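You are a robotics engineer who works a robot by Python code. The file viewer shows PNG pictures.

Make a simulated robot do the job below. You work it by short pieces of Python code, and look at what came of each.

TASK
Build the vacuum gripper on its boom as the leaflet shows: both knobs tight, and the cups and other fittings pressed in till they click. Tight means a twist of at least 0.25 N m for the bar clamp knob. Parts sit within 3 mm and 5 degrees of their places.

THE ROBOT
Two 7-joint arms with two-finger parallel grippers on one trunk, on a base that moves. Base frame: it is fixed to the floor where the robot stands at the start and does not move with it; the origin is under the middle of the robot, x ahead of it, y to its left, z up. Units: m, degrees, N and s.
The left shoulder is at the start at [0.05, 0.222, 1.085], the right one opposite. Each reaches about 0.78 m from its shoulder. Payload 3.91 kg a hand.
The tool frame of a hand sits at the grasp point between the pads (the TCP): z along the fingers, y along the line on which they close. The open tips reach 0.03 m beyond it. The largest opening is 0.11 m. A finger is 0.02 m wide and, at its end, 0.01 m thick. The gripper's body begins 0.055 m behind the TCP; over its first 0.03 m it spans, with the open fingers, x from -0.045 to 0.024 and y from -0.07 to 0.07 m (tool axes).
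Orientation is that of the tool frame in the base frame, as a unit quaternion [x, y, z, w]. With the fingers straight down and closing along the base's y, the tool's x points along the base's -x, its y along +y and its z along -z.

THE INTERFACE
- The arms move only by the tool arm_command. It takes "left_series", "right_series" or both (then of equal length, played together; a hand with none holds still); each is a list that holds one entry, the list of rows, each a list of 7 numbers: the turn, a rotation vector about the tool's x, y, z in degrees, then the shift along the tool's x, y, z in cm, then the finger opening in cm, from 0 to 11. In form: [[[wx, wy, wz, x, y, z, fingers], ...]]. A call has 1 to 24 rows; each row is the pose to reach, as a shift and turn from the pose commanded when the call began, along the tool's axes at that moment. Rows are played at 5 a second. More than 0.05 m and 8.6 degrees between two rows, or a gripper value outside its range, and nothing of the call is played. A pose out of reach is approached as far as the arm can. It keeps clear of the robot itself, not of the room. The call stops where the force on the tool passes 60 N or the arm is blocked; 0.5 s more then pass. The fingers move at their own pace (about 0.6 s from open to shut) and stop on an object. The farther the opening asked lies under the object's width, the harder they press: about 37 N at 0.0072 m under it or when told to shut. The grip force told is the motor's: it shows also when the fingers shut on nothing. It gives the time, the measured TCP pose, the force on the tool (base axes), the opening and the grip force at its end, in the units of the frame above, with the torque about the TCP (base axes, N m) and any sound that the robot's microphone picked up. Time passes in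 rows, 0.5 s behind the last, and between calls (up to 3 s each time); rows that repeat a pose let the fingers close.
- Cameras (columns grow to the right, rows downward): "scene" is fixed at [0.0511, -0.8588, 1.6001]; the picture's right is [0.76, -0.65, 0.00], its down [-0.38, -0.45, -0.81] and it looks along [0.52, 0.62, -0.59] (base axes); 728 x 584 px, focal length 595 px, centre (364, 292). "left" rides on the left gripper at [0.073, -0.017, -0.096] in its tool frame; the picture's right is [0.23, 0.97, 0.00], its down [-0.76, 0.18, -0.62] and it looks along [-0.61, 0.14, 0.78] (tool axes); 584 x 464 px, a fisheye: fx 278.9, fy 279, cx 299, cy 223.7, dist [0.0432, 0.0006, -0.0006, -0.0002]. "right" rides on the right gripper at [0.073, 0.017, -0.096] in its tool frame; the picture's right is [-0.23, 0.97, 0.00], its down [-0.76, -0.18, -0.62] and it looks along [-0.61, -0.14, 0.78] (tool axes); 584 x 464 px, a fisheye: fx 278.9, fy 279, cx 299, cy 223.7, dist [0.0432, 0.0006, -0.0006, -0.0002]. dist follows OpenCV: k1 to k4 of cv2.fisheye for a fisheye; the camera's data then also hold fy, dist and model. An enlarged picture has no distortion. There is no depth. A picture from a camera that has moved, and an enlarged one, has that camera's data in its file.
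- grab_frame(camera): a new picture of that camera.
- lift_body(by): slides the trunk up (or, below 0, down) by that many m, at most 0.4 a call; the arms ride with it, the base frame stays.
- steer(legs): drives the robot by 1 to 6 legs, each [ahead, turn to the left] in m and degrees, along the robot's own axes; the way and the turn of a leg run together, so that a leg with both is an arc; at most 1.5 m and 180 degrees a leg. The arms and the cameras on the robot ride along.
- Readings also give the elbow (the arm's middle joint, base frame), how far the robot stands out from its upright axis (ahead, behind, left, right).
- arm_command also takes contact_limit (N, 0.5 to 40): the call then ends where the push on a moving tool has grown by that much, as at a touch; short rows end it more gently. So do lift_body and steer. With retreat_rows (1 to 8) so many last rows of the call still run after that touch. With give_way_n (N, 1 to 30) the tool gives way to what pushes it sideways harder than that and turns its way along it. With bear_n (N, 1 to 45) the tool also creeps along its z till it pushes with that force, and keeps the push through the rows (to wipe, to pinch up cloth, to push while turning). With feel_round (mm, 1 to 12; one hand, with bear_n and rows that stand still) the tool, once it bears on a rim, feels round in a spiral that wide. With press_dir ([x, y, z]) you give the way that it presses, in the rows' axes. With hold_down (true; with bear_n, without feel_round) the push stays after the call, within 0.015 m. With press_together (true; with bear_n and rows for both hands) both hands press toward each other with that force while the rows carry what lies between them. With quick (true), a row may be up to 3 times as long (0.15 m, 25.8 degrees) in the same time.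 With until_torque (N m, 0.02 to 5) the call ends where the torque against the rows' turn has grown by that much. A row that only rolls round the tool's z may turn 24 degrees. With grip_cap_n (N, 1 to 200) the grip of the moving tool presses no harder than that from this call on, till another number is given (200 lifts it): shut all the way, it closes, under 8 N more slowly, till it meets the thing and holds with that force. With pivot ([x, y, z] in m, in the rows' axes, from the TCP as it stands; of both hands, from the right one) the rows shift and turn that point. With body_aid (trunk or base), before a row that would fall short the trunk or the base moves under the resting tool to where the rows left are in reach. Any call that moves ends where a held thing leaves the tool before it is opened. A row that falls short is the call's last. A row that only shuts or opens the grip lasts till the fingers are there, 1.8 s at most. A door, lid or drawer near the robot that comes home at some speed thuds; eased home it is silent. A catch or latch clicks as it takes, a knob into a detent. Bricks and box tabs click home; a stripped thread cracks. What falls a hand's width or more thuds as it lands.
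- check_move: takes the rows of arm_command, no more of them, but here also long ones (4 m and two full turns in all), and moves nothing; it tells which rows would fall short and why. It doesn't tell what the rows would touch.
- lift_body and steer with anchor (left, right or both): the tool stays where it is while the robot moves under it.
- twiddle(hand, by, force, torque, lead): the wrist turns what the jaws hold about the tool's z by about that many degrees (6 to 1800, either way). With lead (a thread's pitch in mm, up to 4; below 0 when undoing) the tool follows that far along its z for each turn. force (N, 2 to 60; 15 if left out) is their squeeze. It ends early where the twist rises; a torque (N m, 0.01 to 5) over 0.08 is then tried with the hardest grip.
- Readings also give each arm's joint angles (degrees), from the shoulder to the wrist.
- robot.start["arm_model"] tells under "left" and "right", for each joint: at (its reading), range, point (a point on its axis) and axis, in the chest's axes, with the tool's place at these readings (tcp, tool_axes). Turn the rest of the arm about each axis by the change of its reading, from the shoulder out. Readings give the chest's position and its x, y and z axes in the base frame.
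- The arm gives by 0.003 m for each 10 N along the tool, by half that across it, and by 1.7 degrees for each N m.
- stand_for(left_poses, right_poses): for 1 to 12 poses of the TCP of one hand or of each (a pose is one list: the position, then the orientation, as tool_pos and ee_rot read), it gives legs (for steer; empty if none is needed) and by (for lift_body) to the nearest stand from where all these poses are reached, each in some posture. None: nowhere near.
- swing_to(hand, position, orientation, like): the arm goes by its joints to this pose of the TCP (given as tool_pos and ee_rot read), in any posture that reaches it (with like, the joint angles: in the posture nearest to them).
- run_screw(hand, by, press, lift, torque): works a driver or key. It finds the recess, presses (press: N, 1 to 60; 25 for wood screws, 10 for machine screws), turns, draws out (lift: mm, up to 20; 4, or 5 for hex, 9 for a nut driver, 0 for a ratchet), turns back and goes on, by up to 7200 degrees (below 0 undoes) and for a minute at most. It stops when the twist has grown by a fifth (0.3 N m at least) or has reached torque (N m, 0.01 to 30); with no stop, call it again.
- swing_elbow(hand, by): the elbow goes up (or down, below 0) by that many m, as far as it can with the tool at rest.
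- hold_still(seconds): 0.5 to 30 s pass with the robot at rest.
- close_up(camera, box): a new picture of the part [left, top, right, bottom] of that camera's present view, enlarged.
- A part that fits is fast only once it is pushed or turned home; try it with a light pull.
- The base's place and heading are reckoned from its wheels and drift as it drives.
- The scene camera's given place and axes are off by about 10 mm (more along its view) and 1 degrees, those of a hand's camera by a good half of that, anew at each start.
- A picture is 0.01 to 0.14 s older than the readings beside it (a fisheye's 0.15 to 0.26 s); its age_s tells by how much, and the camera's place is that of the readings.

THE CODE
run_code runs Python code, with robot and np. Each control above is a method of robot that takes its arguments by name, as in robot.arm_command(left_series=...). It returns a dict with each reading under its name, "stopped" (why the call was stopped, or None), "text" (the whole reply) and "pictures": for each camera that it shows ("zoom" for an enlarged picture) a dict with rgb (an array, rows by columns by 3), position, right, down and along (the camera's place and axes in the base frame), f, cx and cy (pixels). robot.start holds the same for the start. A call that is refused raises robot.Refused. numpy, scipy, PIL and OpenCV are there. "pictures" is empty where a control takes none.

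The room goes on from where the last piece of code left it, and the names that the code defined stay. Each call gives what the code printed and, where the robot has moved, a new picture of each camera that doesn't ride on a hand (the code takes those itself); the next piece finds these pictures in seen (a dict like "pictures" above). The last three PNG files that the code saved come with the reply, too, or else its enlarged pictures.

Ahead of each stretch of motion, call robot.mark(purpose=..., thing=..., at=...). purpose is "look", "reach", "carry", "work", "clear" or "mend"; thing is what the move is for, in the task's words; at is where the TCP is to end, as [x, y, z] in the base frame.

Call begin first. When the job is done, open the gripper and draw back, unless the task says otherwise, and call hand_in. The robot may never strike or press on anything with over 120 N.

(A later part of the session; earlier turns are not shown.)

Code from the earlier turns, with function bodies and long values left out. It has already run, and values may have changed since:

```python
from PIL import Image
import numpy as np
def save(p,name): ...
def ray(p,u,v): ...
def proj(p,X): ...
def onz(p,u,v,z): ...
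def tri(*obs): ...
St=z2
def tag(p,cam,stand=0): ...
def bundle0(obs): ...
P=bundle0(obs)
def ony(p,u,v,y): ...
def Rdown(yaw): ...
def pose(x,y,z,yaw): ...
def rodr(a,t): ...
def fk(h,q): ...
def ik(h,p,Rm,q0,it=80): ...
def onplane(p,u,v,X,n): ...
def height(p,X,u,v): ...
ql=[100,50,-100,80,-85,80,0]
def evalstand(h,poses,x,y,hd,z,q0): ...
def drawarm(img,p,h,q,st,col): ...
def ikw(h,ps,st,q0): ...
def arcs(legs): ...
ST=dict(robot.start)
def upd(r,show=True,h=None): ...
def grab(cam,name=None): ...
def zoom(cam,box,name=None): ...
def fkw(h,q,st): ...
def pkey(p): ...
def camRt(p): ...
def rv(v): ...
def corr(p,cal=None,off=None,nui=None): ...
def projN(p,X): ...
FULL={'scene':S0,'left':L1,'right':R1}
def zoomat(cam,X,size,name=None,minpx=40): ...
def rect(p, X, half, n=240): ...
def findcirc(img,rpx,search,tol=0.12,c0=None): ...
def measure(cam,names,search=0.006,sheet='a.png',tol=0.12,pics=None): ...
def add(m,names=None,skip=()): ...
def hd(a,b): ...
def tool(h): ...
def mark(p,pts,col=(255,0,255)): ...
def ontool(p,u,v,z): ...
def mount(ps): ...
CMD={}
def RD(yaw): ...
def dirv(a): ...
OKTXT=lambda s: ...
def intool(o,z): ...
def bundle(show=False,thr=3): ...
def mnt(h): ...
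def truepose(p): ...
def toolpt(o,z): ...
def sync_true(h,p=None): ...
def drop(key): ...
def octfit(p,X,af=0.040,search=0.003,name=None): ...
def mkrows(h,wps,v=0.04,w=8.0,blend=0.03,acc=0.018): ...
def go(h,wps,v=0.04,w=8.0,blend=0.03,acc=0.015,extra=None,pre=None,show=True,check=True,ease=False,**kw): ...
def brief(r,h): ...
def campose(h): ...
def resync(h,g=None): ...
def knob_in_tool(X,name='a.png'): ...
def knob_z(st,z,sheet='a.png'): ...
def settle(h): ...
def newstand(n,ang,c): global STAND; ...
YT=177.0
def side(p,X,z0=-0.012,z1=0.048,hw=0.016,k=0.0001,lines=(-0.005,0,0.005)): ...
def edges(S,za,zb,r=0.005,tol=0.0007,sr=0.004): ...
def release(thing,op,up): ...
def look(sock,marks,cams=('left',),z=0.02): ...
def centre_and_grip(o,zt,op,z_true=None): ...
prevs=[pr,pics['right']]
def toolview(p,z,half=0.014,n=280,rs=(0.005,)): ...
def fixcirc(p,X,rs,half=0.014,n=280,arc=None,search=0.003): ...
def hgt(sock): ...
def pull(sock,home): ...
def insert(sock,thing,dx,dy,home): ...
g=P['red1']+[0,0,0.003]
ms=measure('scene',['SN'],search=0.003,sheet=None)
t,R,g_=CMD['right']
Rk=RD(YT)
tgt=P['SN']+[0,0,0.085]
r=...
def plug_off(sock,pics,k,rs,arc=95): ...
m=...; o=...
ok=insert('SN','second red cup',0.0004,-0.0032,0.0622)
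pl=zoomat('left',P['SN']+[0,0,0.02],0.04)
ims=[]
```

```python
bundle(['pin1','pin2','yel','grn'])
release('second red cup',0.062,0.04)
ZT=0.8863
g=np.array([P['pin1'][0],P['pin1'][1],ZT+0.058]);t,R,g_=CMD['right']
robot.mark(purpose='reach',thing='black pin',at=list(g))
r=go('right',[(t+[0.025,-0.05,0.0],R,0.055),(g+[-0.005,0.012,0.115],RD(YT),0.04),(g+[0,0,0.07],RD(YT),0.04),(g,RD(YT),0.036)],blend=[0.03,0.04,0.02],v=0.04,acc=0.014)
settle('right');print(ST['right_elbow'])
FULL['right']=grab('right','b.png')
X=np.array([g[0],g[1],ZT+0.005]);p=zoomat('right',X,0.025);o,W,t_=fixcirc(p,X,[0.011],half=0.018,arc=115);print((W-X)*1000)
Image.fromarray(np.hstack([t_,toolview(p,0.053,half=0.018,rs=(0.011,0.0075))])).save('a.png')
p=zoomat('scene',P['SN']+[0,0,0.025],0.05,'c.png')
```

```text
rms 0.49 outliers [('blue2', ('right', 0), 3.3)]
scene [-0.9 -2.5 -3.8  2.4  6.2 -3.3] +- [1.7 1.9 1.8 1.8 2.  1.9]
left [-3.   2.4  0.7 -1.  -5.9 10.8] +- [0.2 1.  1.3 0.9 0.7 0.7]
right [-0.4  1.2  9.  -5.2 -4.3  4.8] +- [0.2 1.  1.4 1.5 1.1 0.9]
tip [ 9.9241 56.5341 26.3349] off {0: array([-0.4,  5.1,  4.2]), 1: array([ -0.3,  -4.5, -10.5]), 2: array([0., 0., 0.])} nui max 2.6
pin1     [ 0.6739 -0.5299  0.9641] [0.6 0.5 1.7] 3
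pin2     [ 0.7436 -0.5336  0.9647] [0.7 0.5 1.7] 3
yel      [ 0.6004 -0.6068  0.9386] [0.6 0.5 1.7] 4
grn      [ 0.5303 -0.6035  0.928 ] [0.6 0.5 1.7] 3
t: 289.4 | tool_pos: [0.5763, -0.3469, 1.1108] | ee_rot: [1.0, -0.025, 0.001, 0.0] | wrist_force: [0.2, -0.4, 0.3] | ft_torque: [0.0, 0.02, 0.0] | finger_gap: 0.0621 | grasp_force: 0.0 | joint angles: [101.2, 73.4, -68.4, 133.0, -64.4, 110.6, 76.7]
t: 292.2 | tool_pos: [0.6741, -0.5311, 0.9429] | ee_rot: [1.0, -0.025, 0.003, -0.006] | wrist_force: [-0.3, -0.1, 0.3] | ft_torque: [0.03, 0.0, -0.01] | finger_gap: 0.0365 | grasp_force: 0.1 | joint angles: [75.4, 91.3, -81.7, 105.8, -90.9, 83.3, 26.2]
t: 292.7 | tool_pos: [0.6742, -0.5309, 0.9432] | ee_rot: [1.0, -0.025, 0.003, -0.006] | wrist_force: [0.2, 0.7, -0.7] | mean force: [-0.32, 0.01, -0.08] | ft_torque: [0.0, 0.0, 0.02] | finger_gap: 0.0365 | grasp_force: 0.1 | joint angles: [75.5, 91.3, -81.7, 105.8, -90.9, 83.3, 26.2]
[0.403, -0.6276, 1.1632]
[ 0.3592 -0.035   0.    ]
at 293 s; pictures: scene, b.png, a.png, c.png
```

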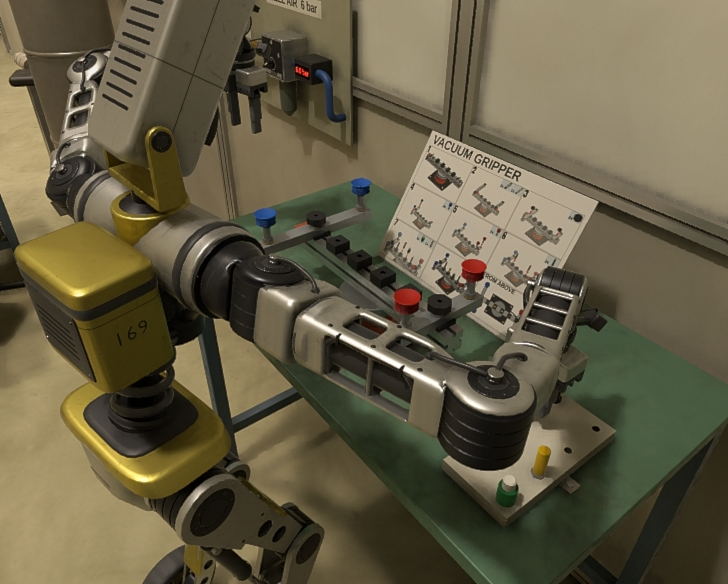

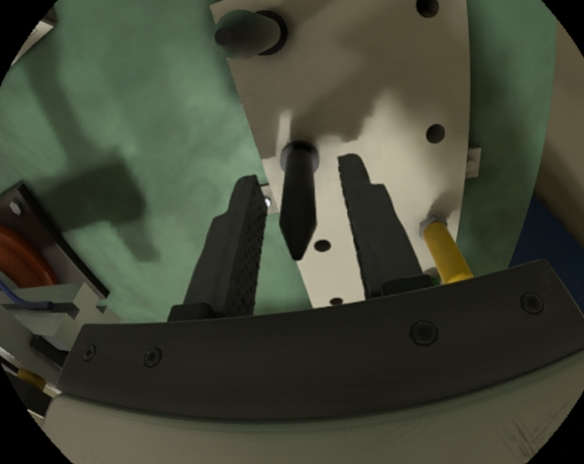

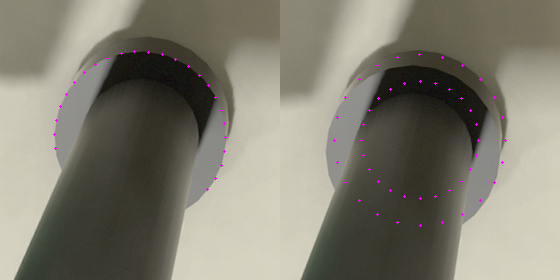

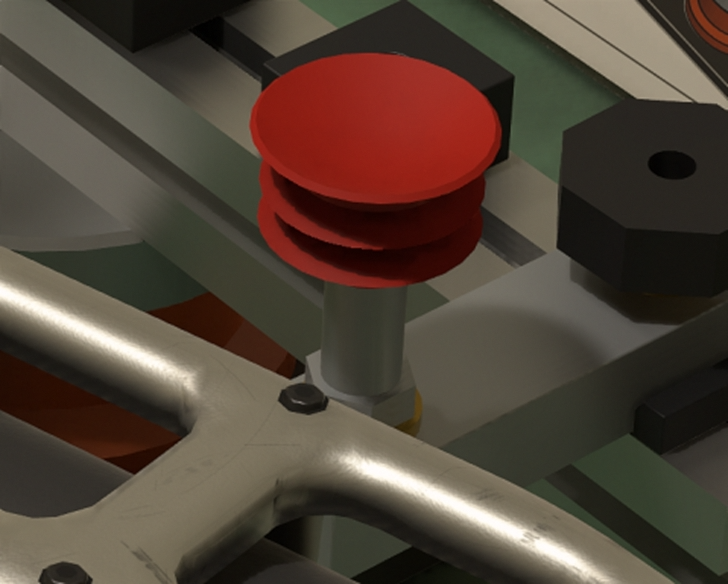

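```python
def grip_at(W,z,op):
    resync('right');t2,R2=campose('right');t,R,g_=CMD['right'];d=np.array([W[0],W[1],z])-t2;print('shift',d*1000)
    return go('right',[(t+d,RD(YT),op)],extra=[0.0])
r=grip_at(W,ZT+0.058,0.03);HOME=campose('right')[0][2]-ZT;print(HOME)
robot.mark(purpose='carry',thing='black pin',at=list(P['s1']+[0,0,HOME]))
t,R,g_=CMD['right'];Rk=RD(YT)
tgt=P['s1']+[0,0,HOME+0.023]
r=go('right',[(t+[0,0,0.08],R,0.0),([0.65,-0.44,1.135],Rk,0.0),(tgt+[-0.002,-0.03,0.04],Rk,0.0),(tgt,Rk,0.0)],blend=[0.045,0.05,0.025],v=0.038,acc=0.009)
if not r['stopped']:
    m,pics=look('s1',['s2','s3','kA'],('left','scene'))
    o,off,t_=plug_off('s1',pics,[0,0,HOME+0.015],[0.0055])
    Image.fromarray(np.hstack([t_,toolview(pics['right'],HOME-0.005,rs=(0.011,)),toolview(pics['right'],HOME+0.014)])).save('c.png')
```

```text
shift [-0.1637  1.2848  2.5066]
t: 293.4 | tool_pos: [0.6743, -0.529, 0.945] | ee_rot: [1.0, -0.028, -0.001, -0.001] | wrist_force: [-0.6, -0.1, 0.1] | ft_torque: [-0.01, 0.03, -0.01] | finger_gap: 0.0141 | grasp_force: 37.0 | joint angles: [75.7, 90.9, -81.4, 106.0, -91.3, 84.6, 27.2]
0.05862967170407396
t: 298.1 | tool_pos: [0.6634, -0.0632, 1.0881] | ee_rot: [1.0, -0.028, -0.001, -0.001] | wrist_force: [0.1, 0.5, 0.7] | ft_torque: [0.0, -0.02, 0.0] | finger_gap: 0.0141 | grasp_force: 37.0 | joint angles: [105.0, 14.7, -86.8, 92.2, -75.0, 96.3, 90.7]
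t: 298.6 | tool_pos: [0.6632, -0.0633, 1.0882] | ee_rot: [1.0, -0.028, -0.001, -0.001] | wrist_force: [-0.2, -0.7, -1.5] | mean force: [0.2, 0.16, -0.94] | ft_torque: [0.02, 0.03, -0.01] | finger_gap: 0.0141 | grasp_force: 36.3 | joint angles: [105.1, 14.8, -86.8, 92.3, -74.9, 96.3, 90.7]
[0.6292, -0.3505, 1.2426]
s1       d mm [-3.9  -3.14] r 5.81 score 0.25
s2       d mm [ 0.75 -0.04] r 5.57 score 0.82
s3       d mm [0.76 0.14] r 5.27 score 0.99
kA       d mm [ 0.59 -0.26] r 4.30 score 1.40
TCP over socket [ 1.8225 -0.8363 80.793 ]
plug over socket [ 1.0088 -1.0167  7.1634]
at 299 s; pictures: scene, a.png, b.png, c.png
```

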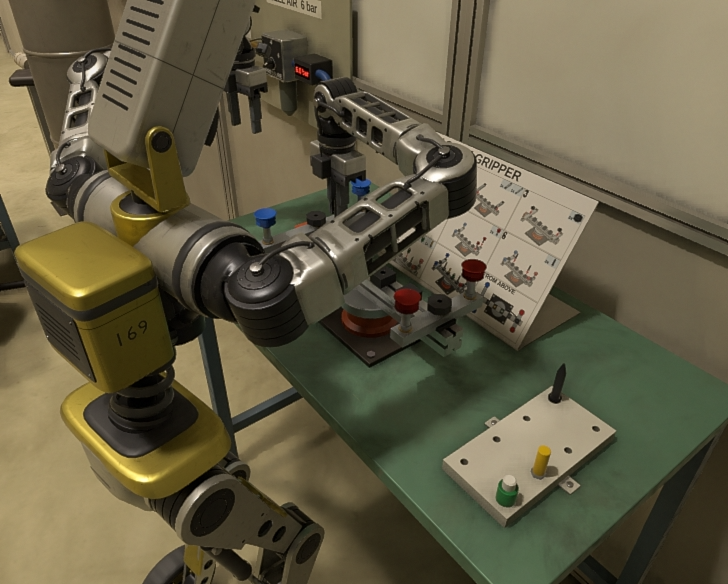

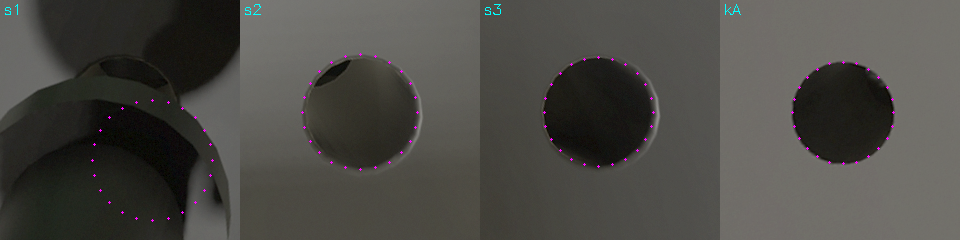

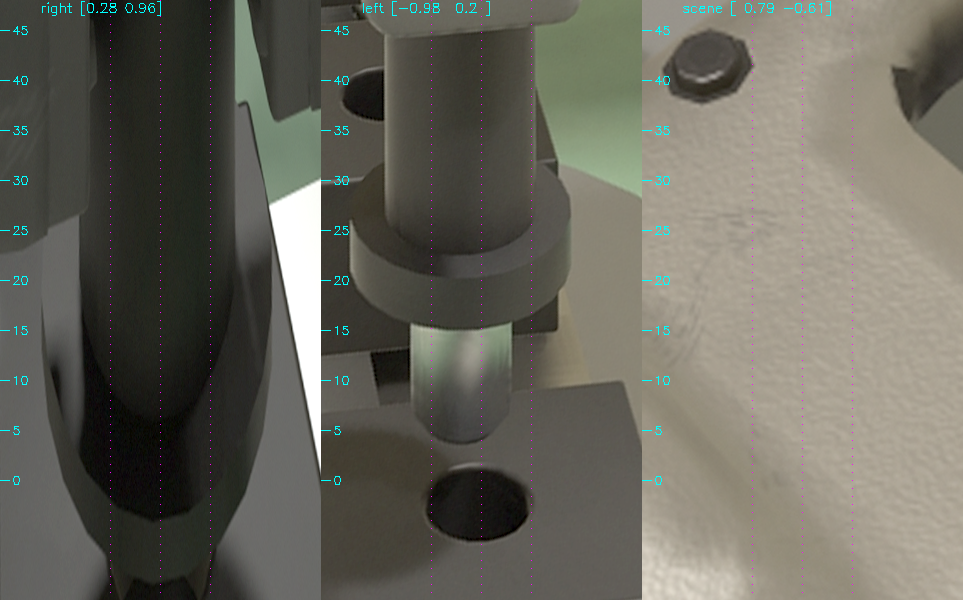

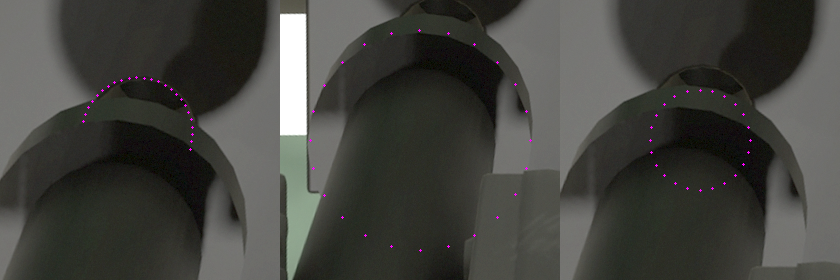

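```python
add(m,['s2','s3','kA']);pinview=pics['right']
ok=insert('s1','black pin',-0.0013,0.0010,HOME);print(ok)
pl=zoomat('left',P['s1']+[0,0,0.02],0.04);Image.fromarray(side(pl,P['s1'])[0]).save('a.png')
```

```text
t: 300.7 | tool_pos: [0.6612, -0.062, 1.0666] | ee_rot: [1.0, -0.028, -0.001, 0.0] | wrist_force: [-0.2, -0.3, -1.0] | ft_torque: [-0.06, 0.0, -0.01] | finger_gap: 0.0141 | grasp_force: 37.0 | joint angles: [103.2, 14.8, -88.2, 93.8, -76.8, 94.3, 91.6]
left to go mm 1.5
t: 302.9 | tool_pos: [0.6599, -0.0629, 1.0629] | ee_rot: [1.0, -0.028, -0.001, -0.001] | wrist_force: [-1.9, -2.6, 0.3] | ft_torque: [-0.07, 0.01, -0.03] | finger_gap: 0.0141 | grasp_force: 37.3 | joint angles: [102.8, 14.9, -88.4, 93.9, -77.1, 94.0, 91.5] | heard: snap | stopped in row 9 (right hand): the force on the tool changed by as much as was asked; the commanded pose now lies on the row's line, as far along as the tool got
left to go mm -1.6
t: 304.3 | tool_pos: [0.6599, -0.0629, 1.0629] | ee_rot: [1.0, -0.028, -0.001, 0.0] | wrist_force: [-1.6, -2.8, 0.3] | ft_torque: [0.03, -0.04, 0.0] | finger_gap: 0.0141 | grasp_force: 36.8 | joint angles: [102.8, 14.9, -88.4, 93.9, -77.1, 94.0, 91.5] | stopped in row 4 (right hand): the force on the tool changed by as much as was asked; the commanded pose now lies on the row's line, as far along as the tool got
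after pull mm -1.5 0.0
True
at 304 s; pictures: scene, a.png
```

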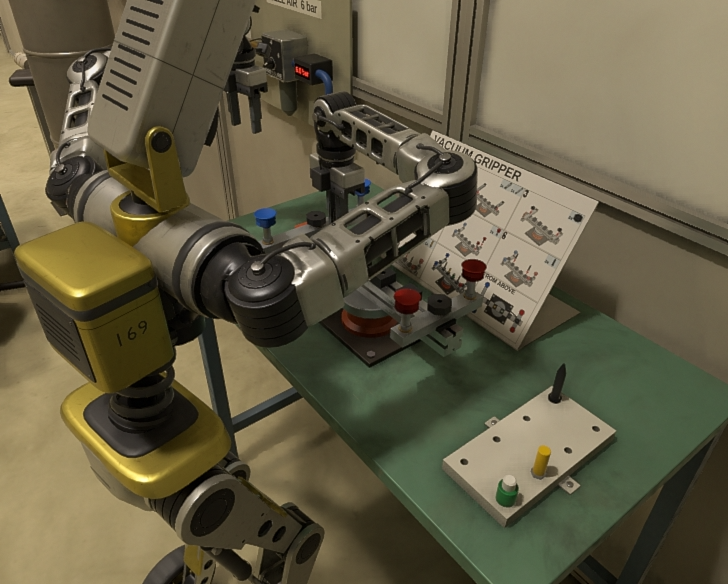

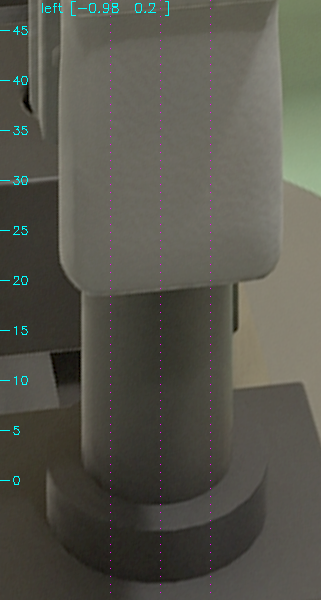

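```python
release('black pin',0.036,0.063);resync('right')
g=np.array([P['pin2'][0],P['pin2'][1],ZT+0.058]);t,R,g_=CMD['right']
robot.mark(purpose='reach',thing='second black pin',at=list(g))
r=go('right',[([0.725,-0.44,1.128],RD(YT),0.036),(g+[0,0,0.11],RD(YT),0.036),(g,RD(YT),0.036)],blend=[0.05,0.04],v=0.042,acc=0.014)
settle('right');print(ST['right_elbow'])
FULL['right']=grab('right','b.png')
X=np.array([g[0],g[1],ZT+0.005]);p=zoomat('right',X,0.025);o,W,t_=fixcirc(p,X,[0.011],half=0.018,arc=115);print((W-X)*1000)
Image.fromarray(np.hstack([t_,toolview(p,0.053,half=0.018,rs=(0.011,0.0075))])).save('a.png')
p=zoomat('scene',P['s1']+[0,0,0.03],0.06,'c.png')
```

```text
t: 306.1 | tool_pos: [0.6618, -0.0616, 1.1272] | ee_rot: [1.0, -0.028, -0.001, -0.001] | wrist_force: [0.7, 0.1, -0.2] | ft_torque: [0.03, -0.03, 0.03] | finger_gap: 0.0359 | grasp_force: 0.0 | joint angles: [108.5, 13.4, -84.1, 88.5, -71.8, 100.3, 89.7]
t: 309.9 | tool_pos: [0.7456, -0.5319, 0.9444] | ee_rot: [1.0, -0.028, -0.001, 0.0] | wrist_force: [0.0, -0.6, -0.4] | ft_torque: [-0.01, -0.01, 0.0] | finger_gap: 0.0359 | grasp_force: 0.0 | joint angles: [89.8, 77.7, -95.4, 88.0, -89.8, 84.6, 22.2]
t: 310.4 | tool_pos: [0.7455, -0.5318, 0.9448] | ee_rot: [1.0, -0.028, -0.001, 0.0] | wrist_force: [-0.1, 0.6, -1.5] | mean force: [-0.27, 0.13, -0.36] | ft_torque: [0.01, -0.01, 0.0] | finger_gap: 0.0359 | grasp_force: 0.1 | joint angles: [89.9, 77.7, -95.4, 88.0, -89.8, 84.7, 22.2]
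[0.4674, -0.6093, 1.1614]
[0.5185 1.3844 0.    ]
at 310 s; pictures: scene, b.png, a.png, c.png
```

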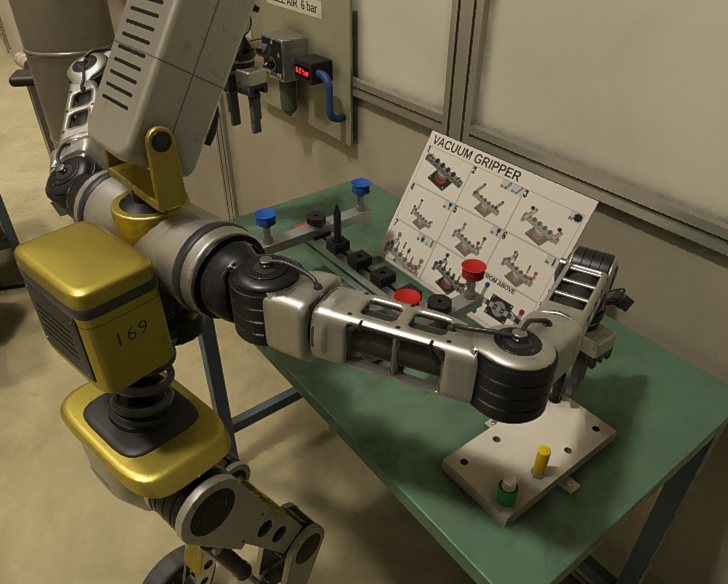

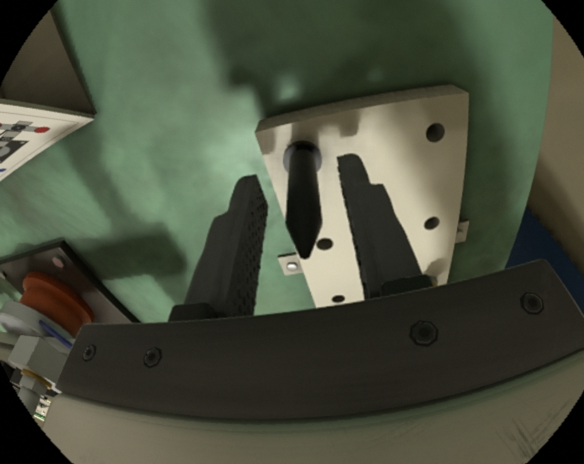

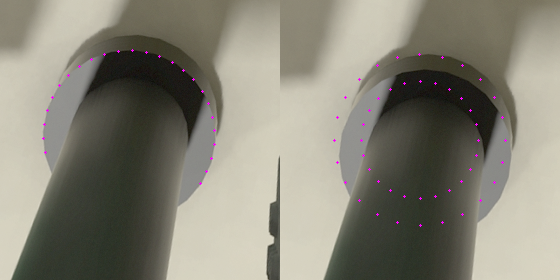

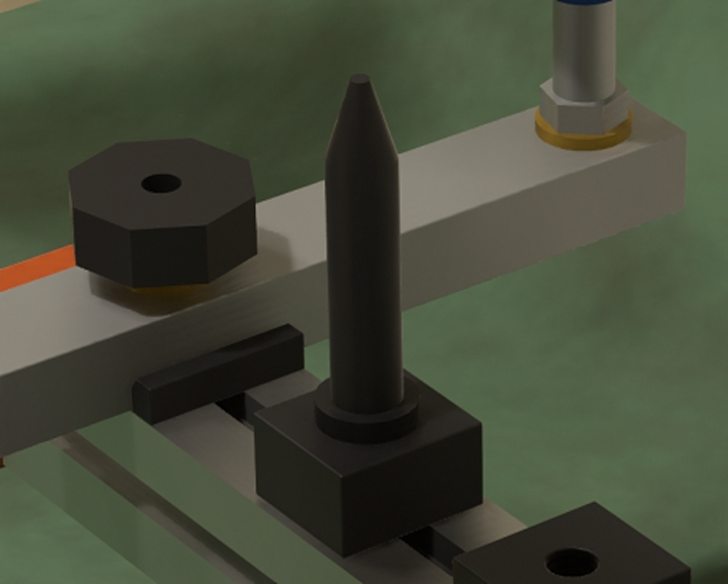

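```python
r=grip_at(W,ZT+0.058,0.03);HOME=campose('right')[0][2]-ZT-0.001;print(HOME)
robot.mark(purpose='carry',thing='second black pin',at=list(P['s4']+[0,0,HOME]))
t,R,g_=CMD['right'];Rk=RD(YT)
tgt=P['s4']+[0,0,HOME+0.024]
r=go('right',[(t+[0,0,0.08],R,0.0),([0.652,-0.45,1.138],Rk,0.0),(tgt+[0,-0.015,0.045],Rk,0.0),(tgt,Rk,0.0)],blend=[0.045,0.05,0.025],v=0.036,acc=0.009)
if not r['stopped']:
    m,pics=look('s4',['s2','s3','kB'],('left','scene'))
    o,off,t_=plug_off('s4',pics,[0,0,HOME+0.016],[0.0055],arc=60)
    Image.fromarray(np.hstack([t_,toolview(pinview,0.0536,rs=(0.011,)),toolview(pics['right'],HOME-0.004,rs=(0.011,))])).save('c.png')
```

```text
shift [-2.2694 -0.5593 -0.165 ]
t: 311.1 | tool_pos: [0.7431, -0.5335, 0.9439] | ee_rot: [1.0, -0.024, 0.001, -0.002] | wrist_force: [0.0, 0.2, -0.4] | ft_torque: [0.01, -0.01, -0.02] | finger_gap: 0.0141 | grasp_force: 36.9 | joint angles: [89.7, 78.6, -95.3, 88.8, -89.7, 84.2, 21.6]
0.05639973732925063
t: 315.0 | tool_pos: [0.6499, -0.2752, 1.0863] | ee_rot: [1.0, -0.023, 0.002, 0.0] | wrist_force: [-0.3, -0.4, -0.7] | ft_torque: [-0.01, 0.0, 0.02] | finger_gap: 0.0141 | grasp_force: 37.3 | joint angles: [106.2, 55.8, -85.8, 119.4, -73.4, 100.6, 77.0]
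t: 315.5 | tool_pos: [0.6497, -0.2752, 1.0867] | ee_rot: [1.0, -0.023, 0.002, 0.0] | wrist_force: [0.3, 1.1, -0.6] | mean force: [-0.05, -0.15, -1.44] | ft_torque: [-0.01, -0.03, -0.02] | finger_gap: 0.0141 | grasp_force: 36.7 | joint angles: [106.2, 55.8, -85.7, 119.4, -73.4, 100.7, 77.0]
[0.5522, -0.5397, 1.216]
s4       d mm [-0.06  0.52] r 5.43 score 0.42
s2       d mm [-0.82  0.27] r 5.55 score 1.01
s3       d mm [-0.63  0.26] r 5.57 score 1.04
kB       d mm [0.04 1.1 ] r 4.29 score 1.19
TCP over socket [-3.0897 -1.6712 78.3983]
plug over socket [-2.0623 -2.0796  5.9997]
at 316 s; pictures: scene, a.png, b.png, c.png
```

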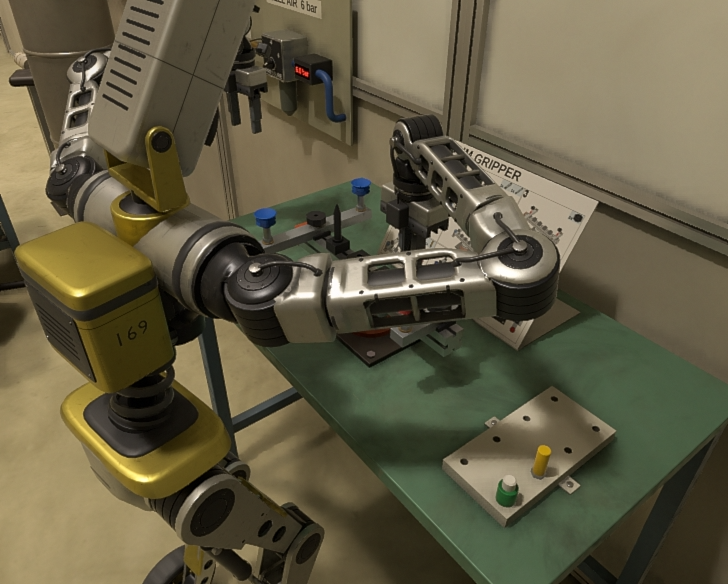

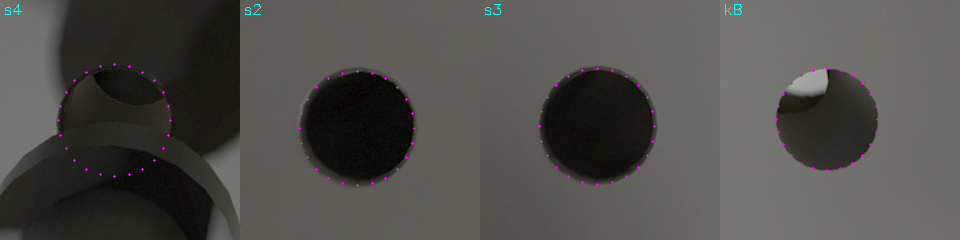

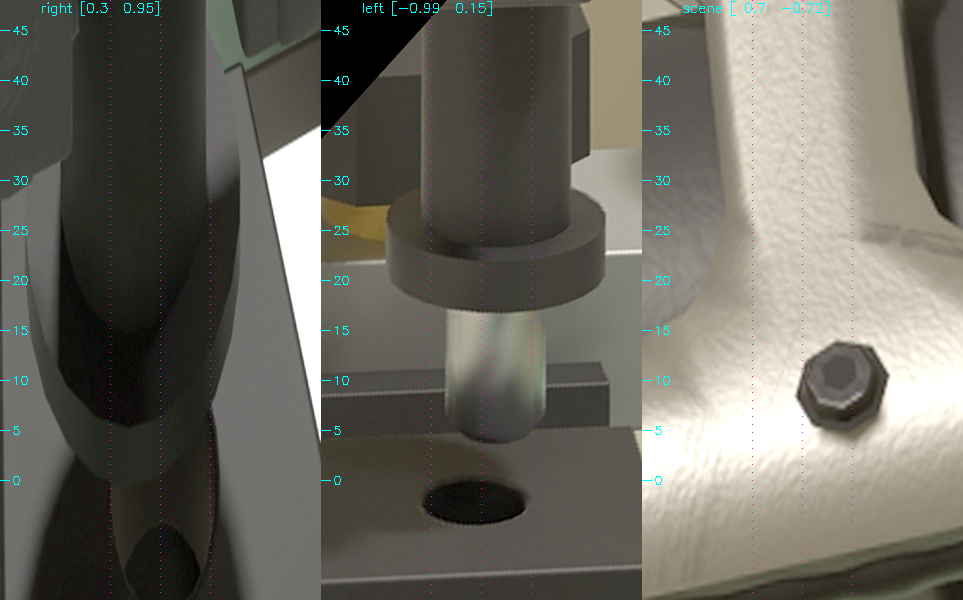

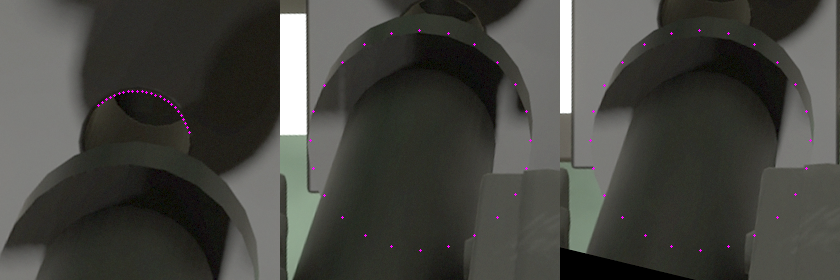

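```python
add(m,['s2','s3','kB'])
ok=insert('s4','second black pin',0.0024,0.0023,HOME);print(ok)
pl=zoomat('left',P['s4']+[0,0,0.02],0.04);Image.fromarray(side(pl,P['s4'])[0]).save('a.png')
```

```text
t: 317.6 | tool_pos: [0.652, -0.2734, 1.0652] | ee_rot: [1.0, -0.023, 0.002, 0.0] | wrist_force: [0.1, -0.6, 0.9] | ft_torque: [-0.01, -0.02, 0.03] | finger_gap: 0.0141 | grasp_force: 36.9 | joint angles: [103.6, 55.9, -87.0, 120.3, -76.3, 98.3, 77.0]
left to go mm 1.6
t: 319.6 | tool_pos: [0.6521, -0.272, 1.0649] | ee_rot: [1.0, -0.023, 0.002, 0.0] | wrist_force: [-0.5, -0.3, 0.2] | ft_torque: [-0.02, 0.0, 0.03] | finger_gap: 0.0141 | grasp_force: 37.1 | joint angles: [103.4, 55.9, -86.9, 120.2, -76.5, 98.3, 77.0] | heard: snap | stopped in row 8 (right hand): the force on the tool changed by as much as was asked; the commanded pose now lies on the row's line, as far along as the tool got
left to go mm 1.3
t: 320.9 | tool_pos: [0.6521, -0.272, 1.0649] | ee_rot: [1.0, -0.023, 0.002, 0.0] | wrist_force: [0.2, -0.4, -1.0] | ft_torque: [-0.01, 0.01, -0.01] | finger_gap: 0.0141 | grasp_force: 36.4 | joint angles: [103.3, 55.9, -86.8, 120.3, -76.5, 98.3, 77.0] | stopped in row 4 (right hand): the force on the tool changed by as much as was asked; the commanded pose now lies on the row's line, as far along as the tool got
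after pull mm 1.2 -0.0
True
at 321 s; pictures: scene, a.png
```

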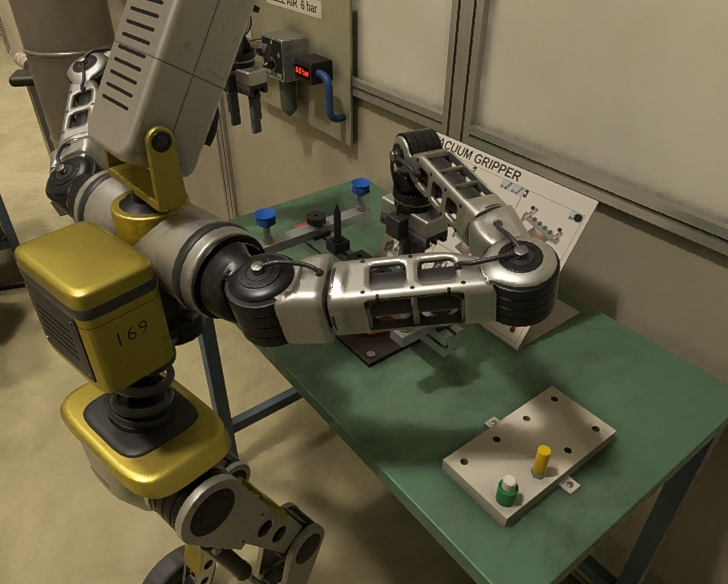

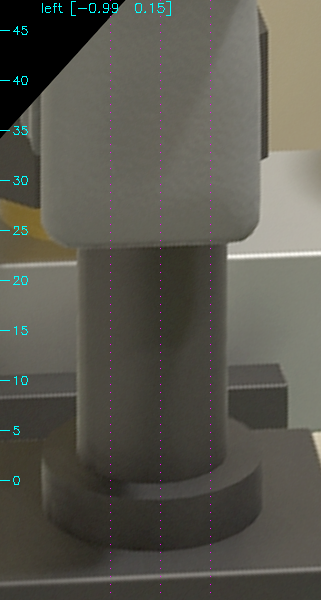

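```python
release('second black pin',0.036,0.062);resync('right')
g=np.array([P['grn'][0],P['grn'][1],ZT+0.036]);t,R,g_=CMD['right']
robot.mark(purpose='reach',thing='green fitting',at=list(g))
r=go('right',[([0.625,-0.42,1.127],RD(YT),0.045),(g+[0,0,0.10],RD(YT),0.048),(g,RD(YT),0.048)],blend=[0.04,0.04],v=0.04,acc=0.014)
settle('right');print(ST['right_elbow'])
FULL['right']=grab('right','b.png')
X=np.array([g[0],g[1],P['grn'][2]]);p=zoomat('right',X-[0,0,0.015],0.03);o,W,t_=fixcirc(p,X,[0.009],half=0.018);print((W-X)*1000)
X2=np.array([g[0],g[1],ZT+0.0275]);o2,W2,t2_=fixcirc(p,X2,[0.014],half=0.018,arc=110);print((W2-X2)*1000)
Image.fromarray(np.hstack([t_,t2_])).save('a.png')
p=zoomat('scene',P['s4']+[0,0,0.03],0.06,'c.png')
```

```text
t: 322.7 | tool_pos: [0.6515, -0.2729, 1.1259] | ee_rot: [1.0, -0.023, 0.002, 0.0] | wrist_force: [-0.1, 0.3, -0.6] | ft_torque: [0.0, 0.0, 0.05] | finger_gap: 0.0361 | grasp_force: 0.1 | joint angles: [109.3, 53.4, -82.1, 115.0, -69.2, 105.7, 76.7]
t: 326.4 | tool_pos: [0.529, -0.6035, 0.9209] | ee_rot: [1.0, -0.027, -0.001, -0.001] | wrist_force: [-0.7, 0.0, 0.9] | ft_torque: [0.0, 0.02, 0.01] | finger_gap: 0.0481 | grasp_force: 0.0 | joint angles: [88.7, 121.6, -100.0, 119.3, -94.8, 80.0, 9.9]
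t: 326.9 | tool_pos: [0.5302, -0.6043, 0.9218] | ee_rot: [1.0, -0.027, 0.0, -0.001] | wrist_force: [0.6, 0.6, 0.3] | mean force: [-0.33, 0.14, 0.1] | ft_torque: [0.03, 0.02, 0.02] | finger_gap: 0.0481 | grasp_force: 0.0 | joint angles: [88.7, 121.7, -99.9, 119.4, -94.8, 80.1, 9.9]
[0.2466, -0.6161, 1.1614]
[ 0.5117 -0.0763  0.    ]
[ 0.4721 -0.0923  0.    ]
at 327 s; pictures: scene, b.png, a.png, c.png
```

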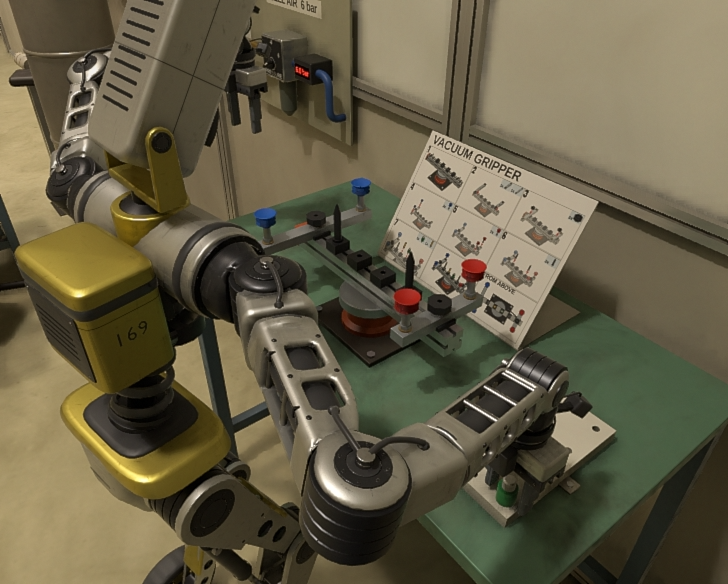

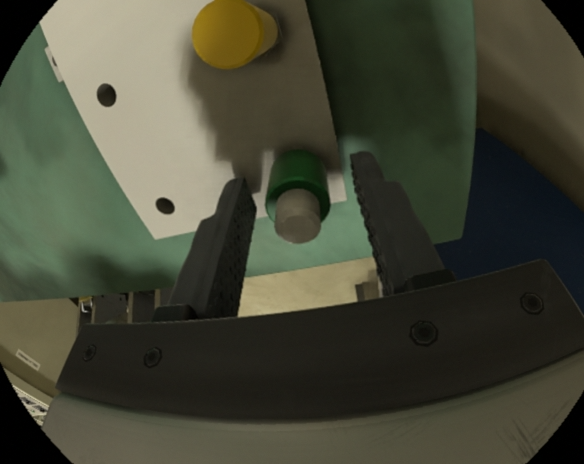

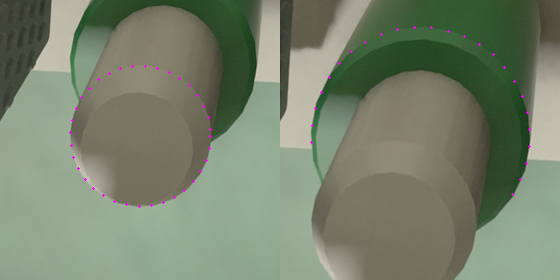

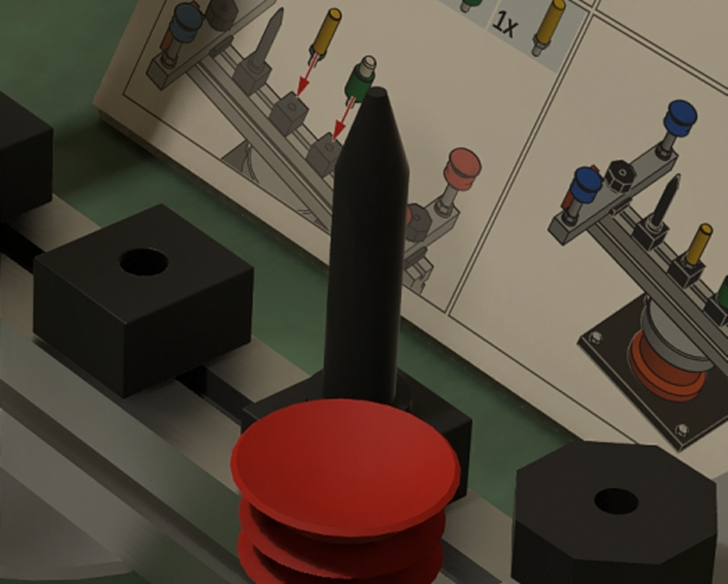

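```python
r=grip_at(W2,ZT+0.036,0.042);HOME=campose('right')[0][2]-ZT;print(HOME)
robot.mark(purpose='carry',thing='green fitting',at=list(P['s3']+[0,0,HOME]))
t,R,g_=CMD['right'];Rk=RD(YT)
tgt=P['s3']+[0,0,HOME+0.025]
r=go('right',[(t+[0,0,0.09],R,0.0),([0.645,-0.45,1.16],Rk,0.0),([tgt[0],tgt[1]-0.003,1.16],Rk,0.0),(tgt,Rk,0.0)],blend=[0.04,0.06,0.035],v=0.038,acc=0.009)
if not r['stopped']:
    m,pics=look('s3',['s2'],('left','scene'))
    X=campose('right')[0]-[0,0,HOME-0.0275];p=zoomat('right',X,0.03);o2,W2,t2_=fixcirc(p,X,[0.014],half=0.018,arc=90);k=toolpt(o2,HOME-0.0275);print('in tool',k*1000)
    W=onz(corr(m['s2'][0]),*m['s2'][1:],P['s2'][2])-P['s2']+P['s3'];t2,R2=truepose(p);print('plug over socket',(t2+R2@[k[0],k[1],HOME+0.015]-W)*1000)
```

```text
shift [0.3307 1.2379 0.9643]
t: 327.8 | tool_pos: [0.5308, -0.6026, 0.9231] | ee_rot: [1.0, -0.027, 0.0, -0.001] | wrist_force: [-0.6, 0.6, -0.5] | ft_torque: [0.01, 0.02, 0.02] | finger_gap: 0.0264 | grasp_force: 36.9 | joint angles: [88.7, 121.7, -99.6, 119.8, -94.7, 80.2, 10.3]
0.035295186982208016
t: 333.9 | tool_pos: [0.6546, -0.2016, 1.0668] | ee_rot: [1.0, -0.027, 0.0, -0.001] | wrist_force: [-0.1, 0.5, 0.0] | ft_torque: [0.0, 0.02, -0.01] | finger_gap: 0.0264 | grasp_force: 36.6 | joint angles: [-47.3, 144.3, 57.9, 114.6, -60.2, 73.7, 76.7]
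t: 334.4 | tool_pos: [0.6547, -0.2016, 1.0672] | ee_rot: [1.0, -0.027, 0.0, -0.001] | wrist_force: [-0.3, -0.7, -0.2] | mean force: [-0.13, -0.04, -0.81] | ft_torque: [0.01, 0.01, 0.01] | finger_gap: 0.0264 | grasp_force: 36.9 | joint angles: [-47.3, 144.3, 57.9, 114.6, -60.2, 73.8, 76.6]
[0.5571, -0.4676, 1.33]
s3       d mm [-0.82  0.65] r 5.57 score 0.26
s2       d mm [-0.76  0.63] r 5.54 score 1.00
TCP over socket [-1.3254  2.016  59.2528]
in tool [-1.5448  0.2109  7.7952]
plug over socket [-1.9721  1.2483  8.9533]
at 334 s; pictures: scene, a.png, c.png, b.png
```

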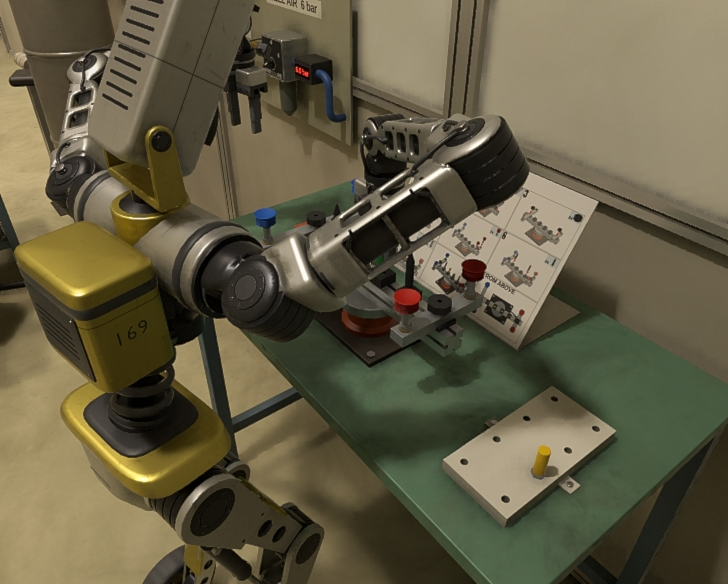

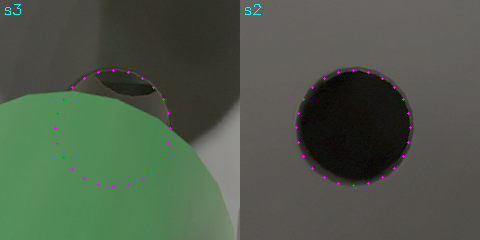

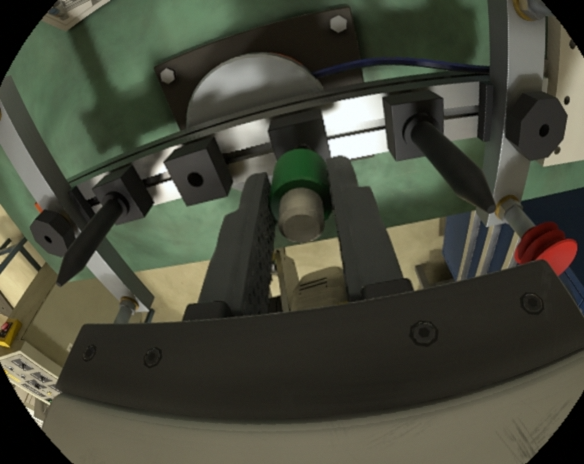

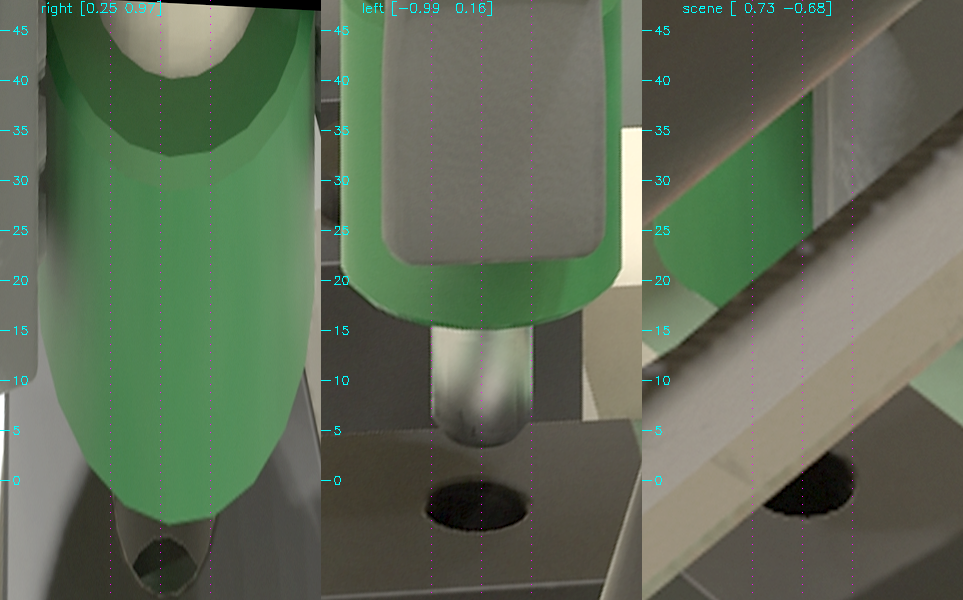

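```python
ok=insert('s3','green fitting',0.0004,-0.0013,0.036);print(ok)
pl=zoomat('left',P['s3']+[0,0,0.02],0.04);Image.fromarray(side(pl,P['s3'],hw=0.02)[0]).save('a.png')
stR=(0.2618,-0.1236,8.76,1.166)
evalstand('right',[('s3',pose(0.655,-0.204,1.05,177)),('s2',pose(0.658,-0.134,1.055,177)),('s2up',pose(0.658,-0.134,1.17,177)),('yel',pose(0.6,-0.607,0.936,177))],*stR,ST['right_joint angles'])
evalstand('right',[('s2',pose(0.658,-0.134,1.055,177)),('s2up',pose(0.658,-0.134,1.17,177)),('mid',pose(0.69,-0.30,1.165,177)),('mid',pose(0.68,-0.45,1.14,177)),('yel',pose(0.6,-0.607,0.936,177))],*stR,ql)
```

```text
t: 336.4 | tool_pos: [0.6541, -0.2036, 1.0457] | ee_rot: [1.0, -0.028, 0.001, -0.002] | wrist_force: [0.0, 2.2, 0.9] | ft_torque: [0.12, 0.0, -0.04] | finger_gap: 0.0264 | grasp_force: 36.6 | joint angles: [-48.9, 144.2, 55.9, 116.0, -62.7, 70.6, 77.4]
left to go mm 3.1
t: 338.6 | tool_pos: [0.6557, -0.203, 1.0428] | ee_rot: [1.0, -0.028, 0.001, -0.001] | wrist_force: [-2.7, 2.2, -0.8] | ft_torque: [0.07, -0.1, 0.03] | finger_gap: 0.0264 | grasp_force: 37.4 | joint angles: [-49.5, 144.2, 56.3, 115.9, -63.2, 70.9, 77.8] | heard: snap | stopped in row 8 (right hand): the force on the tool changed by as much as was asked; the commanded pose now lies on the row's line, as far along as the tool got
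left to go mm -1.6
t: 339.5 | tool_pos: [0.6557, -0.2031, 1.0428] | ee_rot: [1.0, -0.028, 0.002, -0.002] | wrist_force: [-0.1, 4.7, 0.1] | ft_torque: [0.07, 0.01, -0.04] | finger_gap: 0.0264 | grasp_force: 36.9 | joint angles: [-49.5, 144.1, 56.3, 116.0, -63.3, 70.8, 77.8] | stopped in row 2 (right hand): the force on the tool changed by as much as was asked; the commanded pose now lies on the row's line, as far along as the tool got
after pull mm -1.5 0.1
True
  s3     err   0.0 margin   3.7 [-50. 143.  58. 116. -64.  73.  78.] elbow [ 0.57 -0.47  1.32]
  s2     err  42.1 margin   0.0 [-63. 147.  73. 107. -68.  80.  86.] elbow [ 0.6  -0.44  1.28]
  s2up   err  54.1 margin   0.0 [-52. 147.  79.  97. -56.  93.  81.] elbow [ 0.57 -0.45  1.32]
  yel    err   0.0 margin  13.6 [ -44.   64.   53.  109. -106.  101.    9.] elbow [ 0.32 -0.62  1.07]
  s2     err   0.0 margin  32.3 [ 114.   28. -103.  107.  -70.   83.   87.] elbow [ 0.61 -0.42  1.27]
  s2up   err   0.0 margin  23.9 [ 130.   25. -104.   97.  -54.   91.   79.] elbow [ 0.57 -0.41  1.34]
  mid    err   0.0 margin  16.2 [ 134.   51. -110.  103.  -61.   99.   61.] elbow [ 0.53 -0.53  1.3 ]
  mid    err   0.0 margin   5.3 [ 135.   75. -110.  105.  -73.  110.   42.] elbow [ 0.46 -0.6   1.23]
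  yel    err   0.0 margin  35.4 [ 79. 108. -90. 109. -90.  79.  12.] elbow [ 0.32 -0.63  1.18]
at 340 s; pictures: scene, a.png
```

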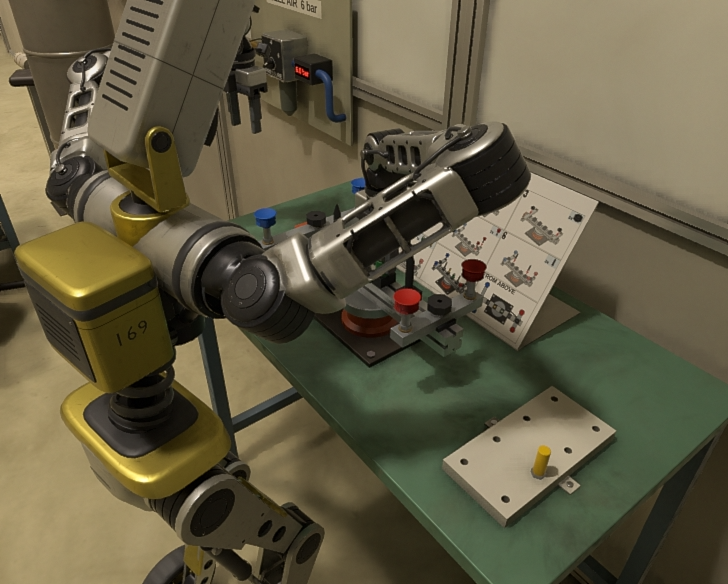

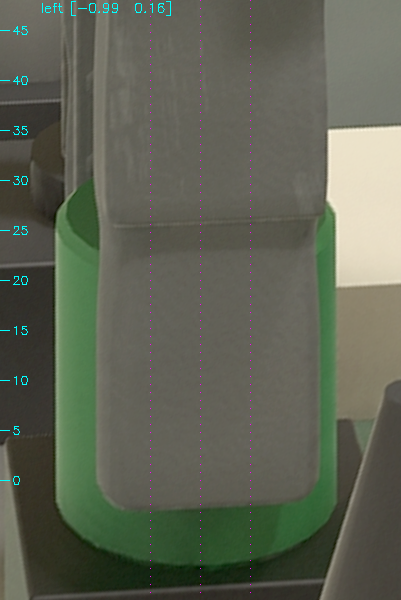

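```python
release('green fitting',0.046,0.087);resync('right')
g=np.array([P['yel'][0],P['yel'][1],ZT+0.050]);t,R,g_=CMD['right']
way=[[0.635,-0.42,1.128],g+[0,0,0.1],g,g+[0,0,0.06],[0.66,-0.44,1.125],[0.652,-0.32,1.17],[0.658,-0.134,1.17],[0.658,-0.134,1.05]]
rows=[[0,0,0]+[float(x) for x in 100*R.T@(np.array(w)-t)]+[4.6] for w in way]
print(robot.check_move(right_series=[rows])['text'])
ps=pose(g[0],g[1],1.02,YT);q,e,mg,el=ikw('right',ps,stR,ql);print(np.degrees(q).round(),mg)
q0=np.radians(ST['right_joint angles'])
for s in np.linspace(0,1,11):
    t_,R_,pts=fkw('right',q0+(q-q0)*s,stR);print(t_.round(3),R_[:,2].round(2),pts[3].round(2))
```

```text
t: 341.9 | tool_pos: [0.6545, -0.2036, 1.1285] | ee_rot: [1.0, -0.027, 0.002, -0.001] | wrist_force: [-0.7, -0.1, 0.4] | ft_torque: [0.02, 0.0, -0.04] | finger_gap: 0.0465 | grasp_force: 0.1 | joint angles: [-41.6, 144.0, 61.9, 109.4, -53.2, 82.3, 73.0]
right hand would fall short: row 7, 8 (row 7: joint 2 at its end (1 is at the shoulder); short by 0.043 m and 0.0 degrees; another posture of the arm reaches the last pose; with body_aid the robot looks for a place from which the rows are in reach)
[ 73. 110. -70. 108. -83.  92.  12.] 22.871279155037968
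[ 0.656 -0.203  1.132] [ 0.  0. -1.] [ 0.54 -0.47  1.35]
[ 0.683 -0.271  1.15 ] [ 0.1  -0.09 -0.99] [ 0.5  -0.49  1.37]
[ 0.696 -0.342  1.169] [ 0.16 -0.17 -0.97] [ 0.46 -0.51  1.37]
[ 0.693 -0.412  1.183] [ 0.18 -0.22 -0.96] [ 0.42 -0.54  1.37]
[ 0.679 -0.476  1.187] [ 0.18 -0.24 -0.95] [ 0.38 -0.56  1.36]
[ 0.658 -0.53   1.178] [ 0.16 -0.24 -0.96] [ 0.35 -0.58  1.34]
[ 0.636 -0.572  1.157] [ 0.14 -0.21 -0.97] [ 0.33 -0.59  1.32]
[ 0.618 -0.599  1.126] [ 0.11 -0.16 -0.98] [ 0.31 -0.61  1.29]
[ 0.605 -0.613  1.09 ] [ 0.07 -0.1  -0.99] [ 0.3  -0.62  1.25]
[ 0.6   -0.614  1.054] [ 0.04 -0.04 -1.  ] [ 0.3  -0.63  1.22]
[ 0.6   -0.607  1.02 ] [ 0.  0. -1.] [ 0.31 -0.63  1.2 ]
at 342 s; pictures: scene
```

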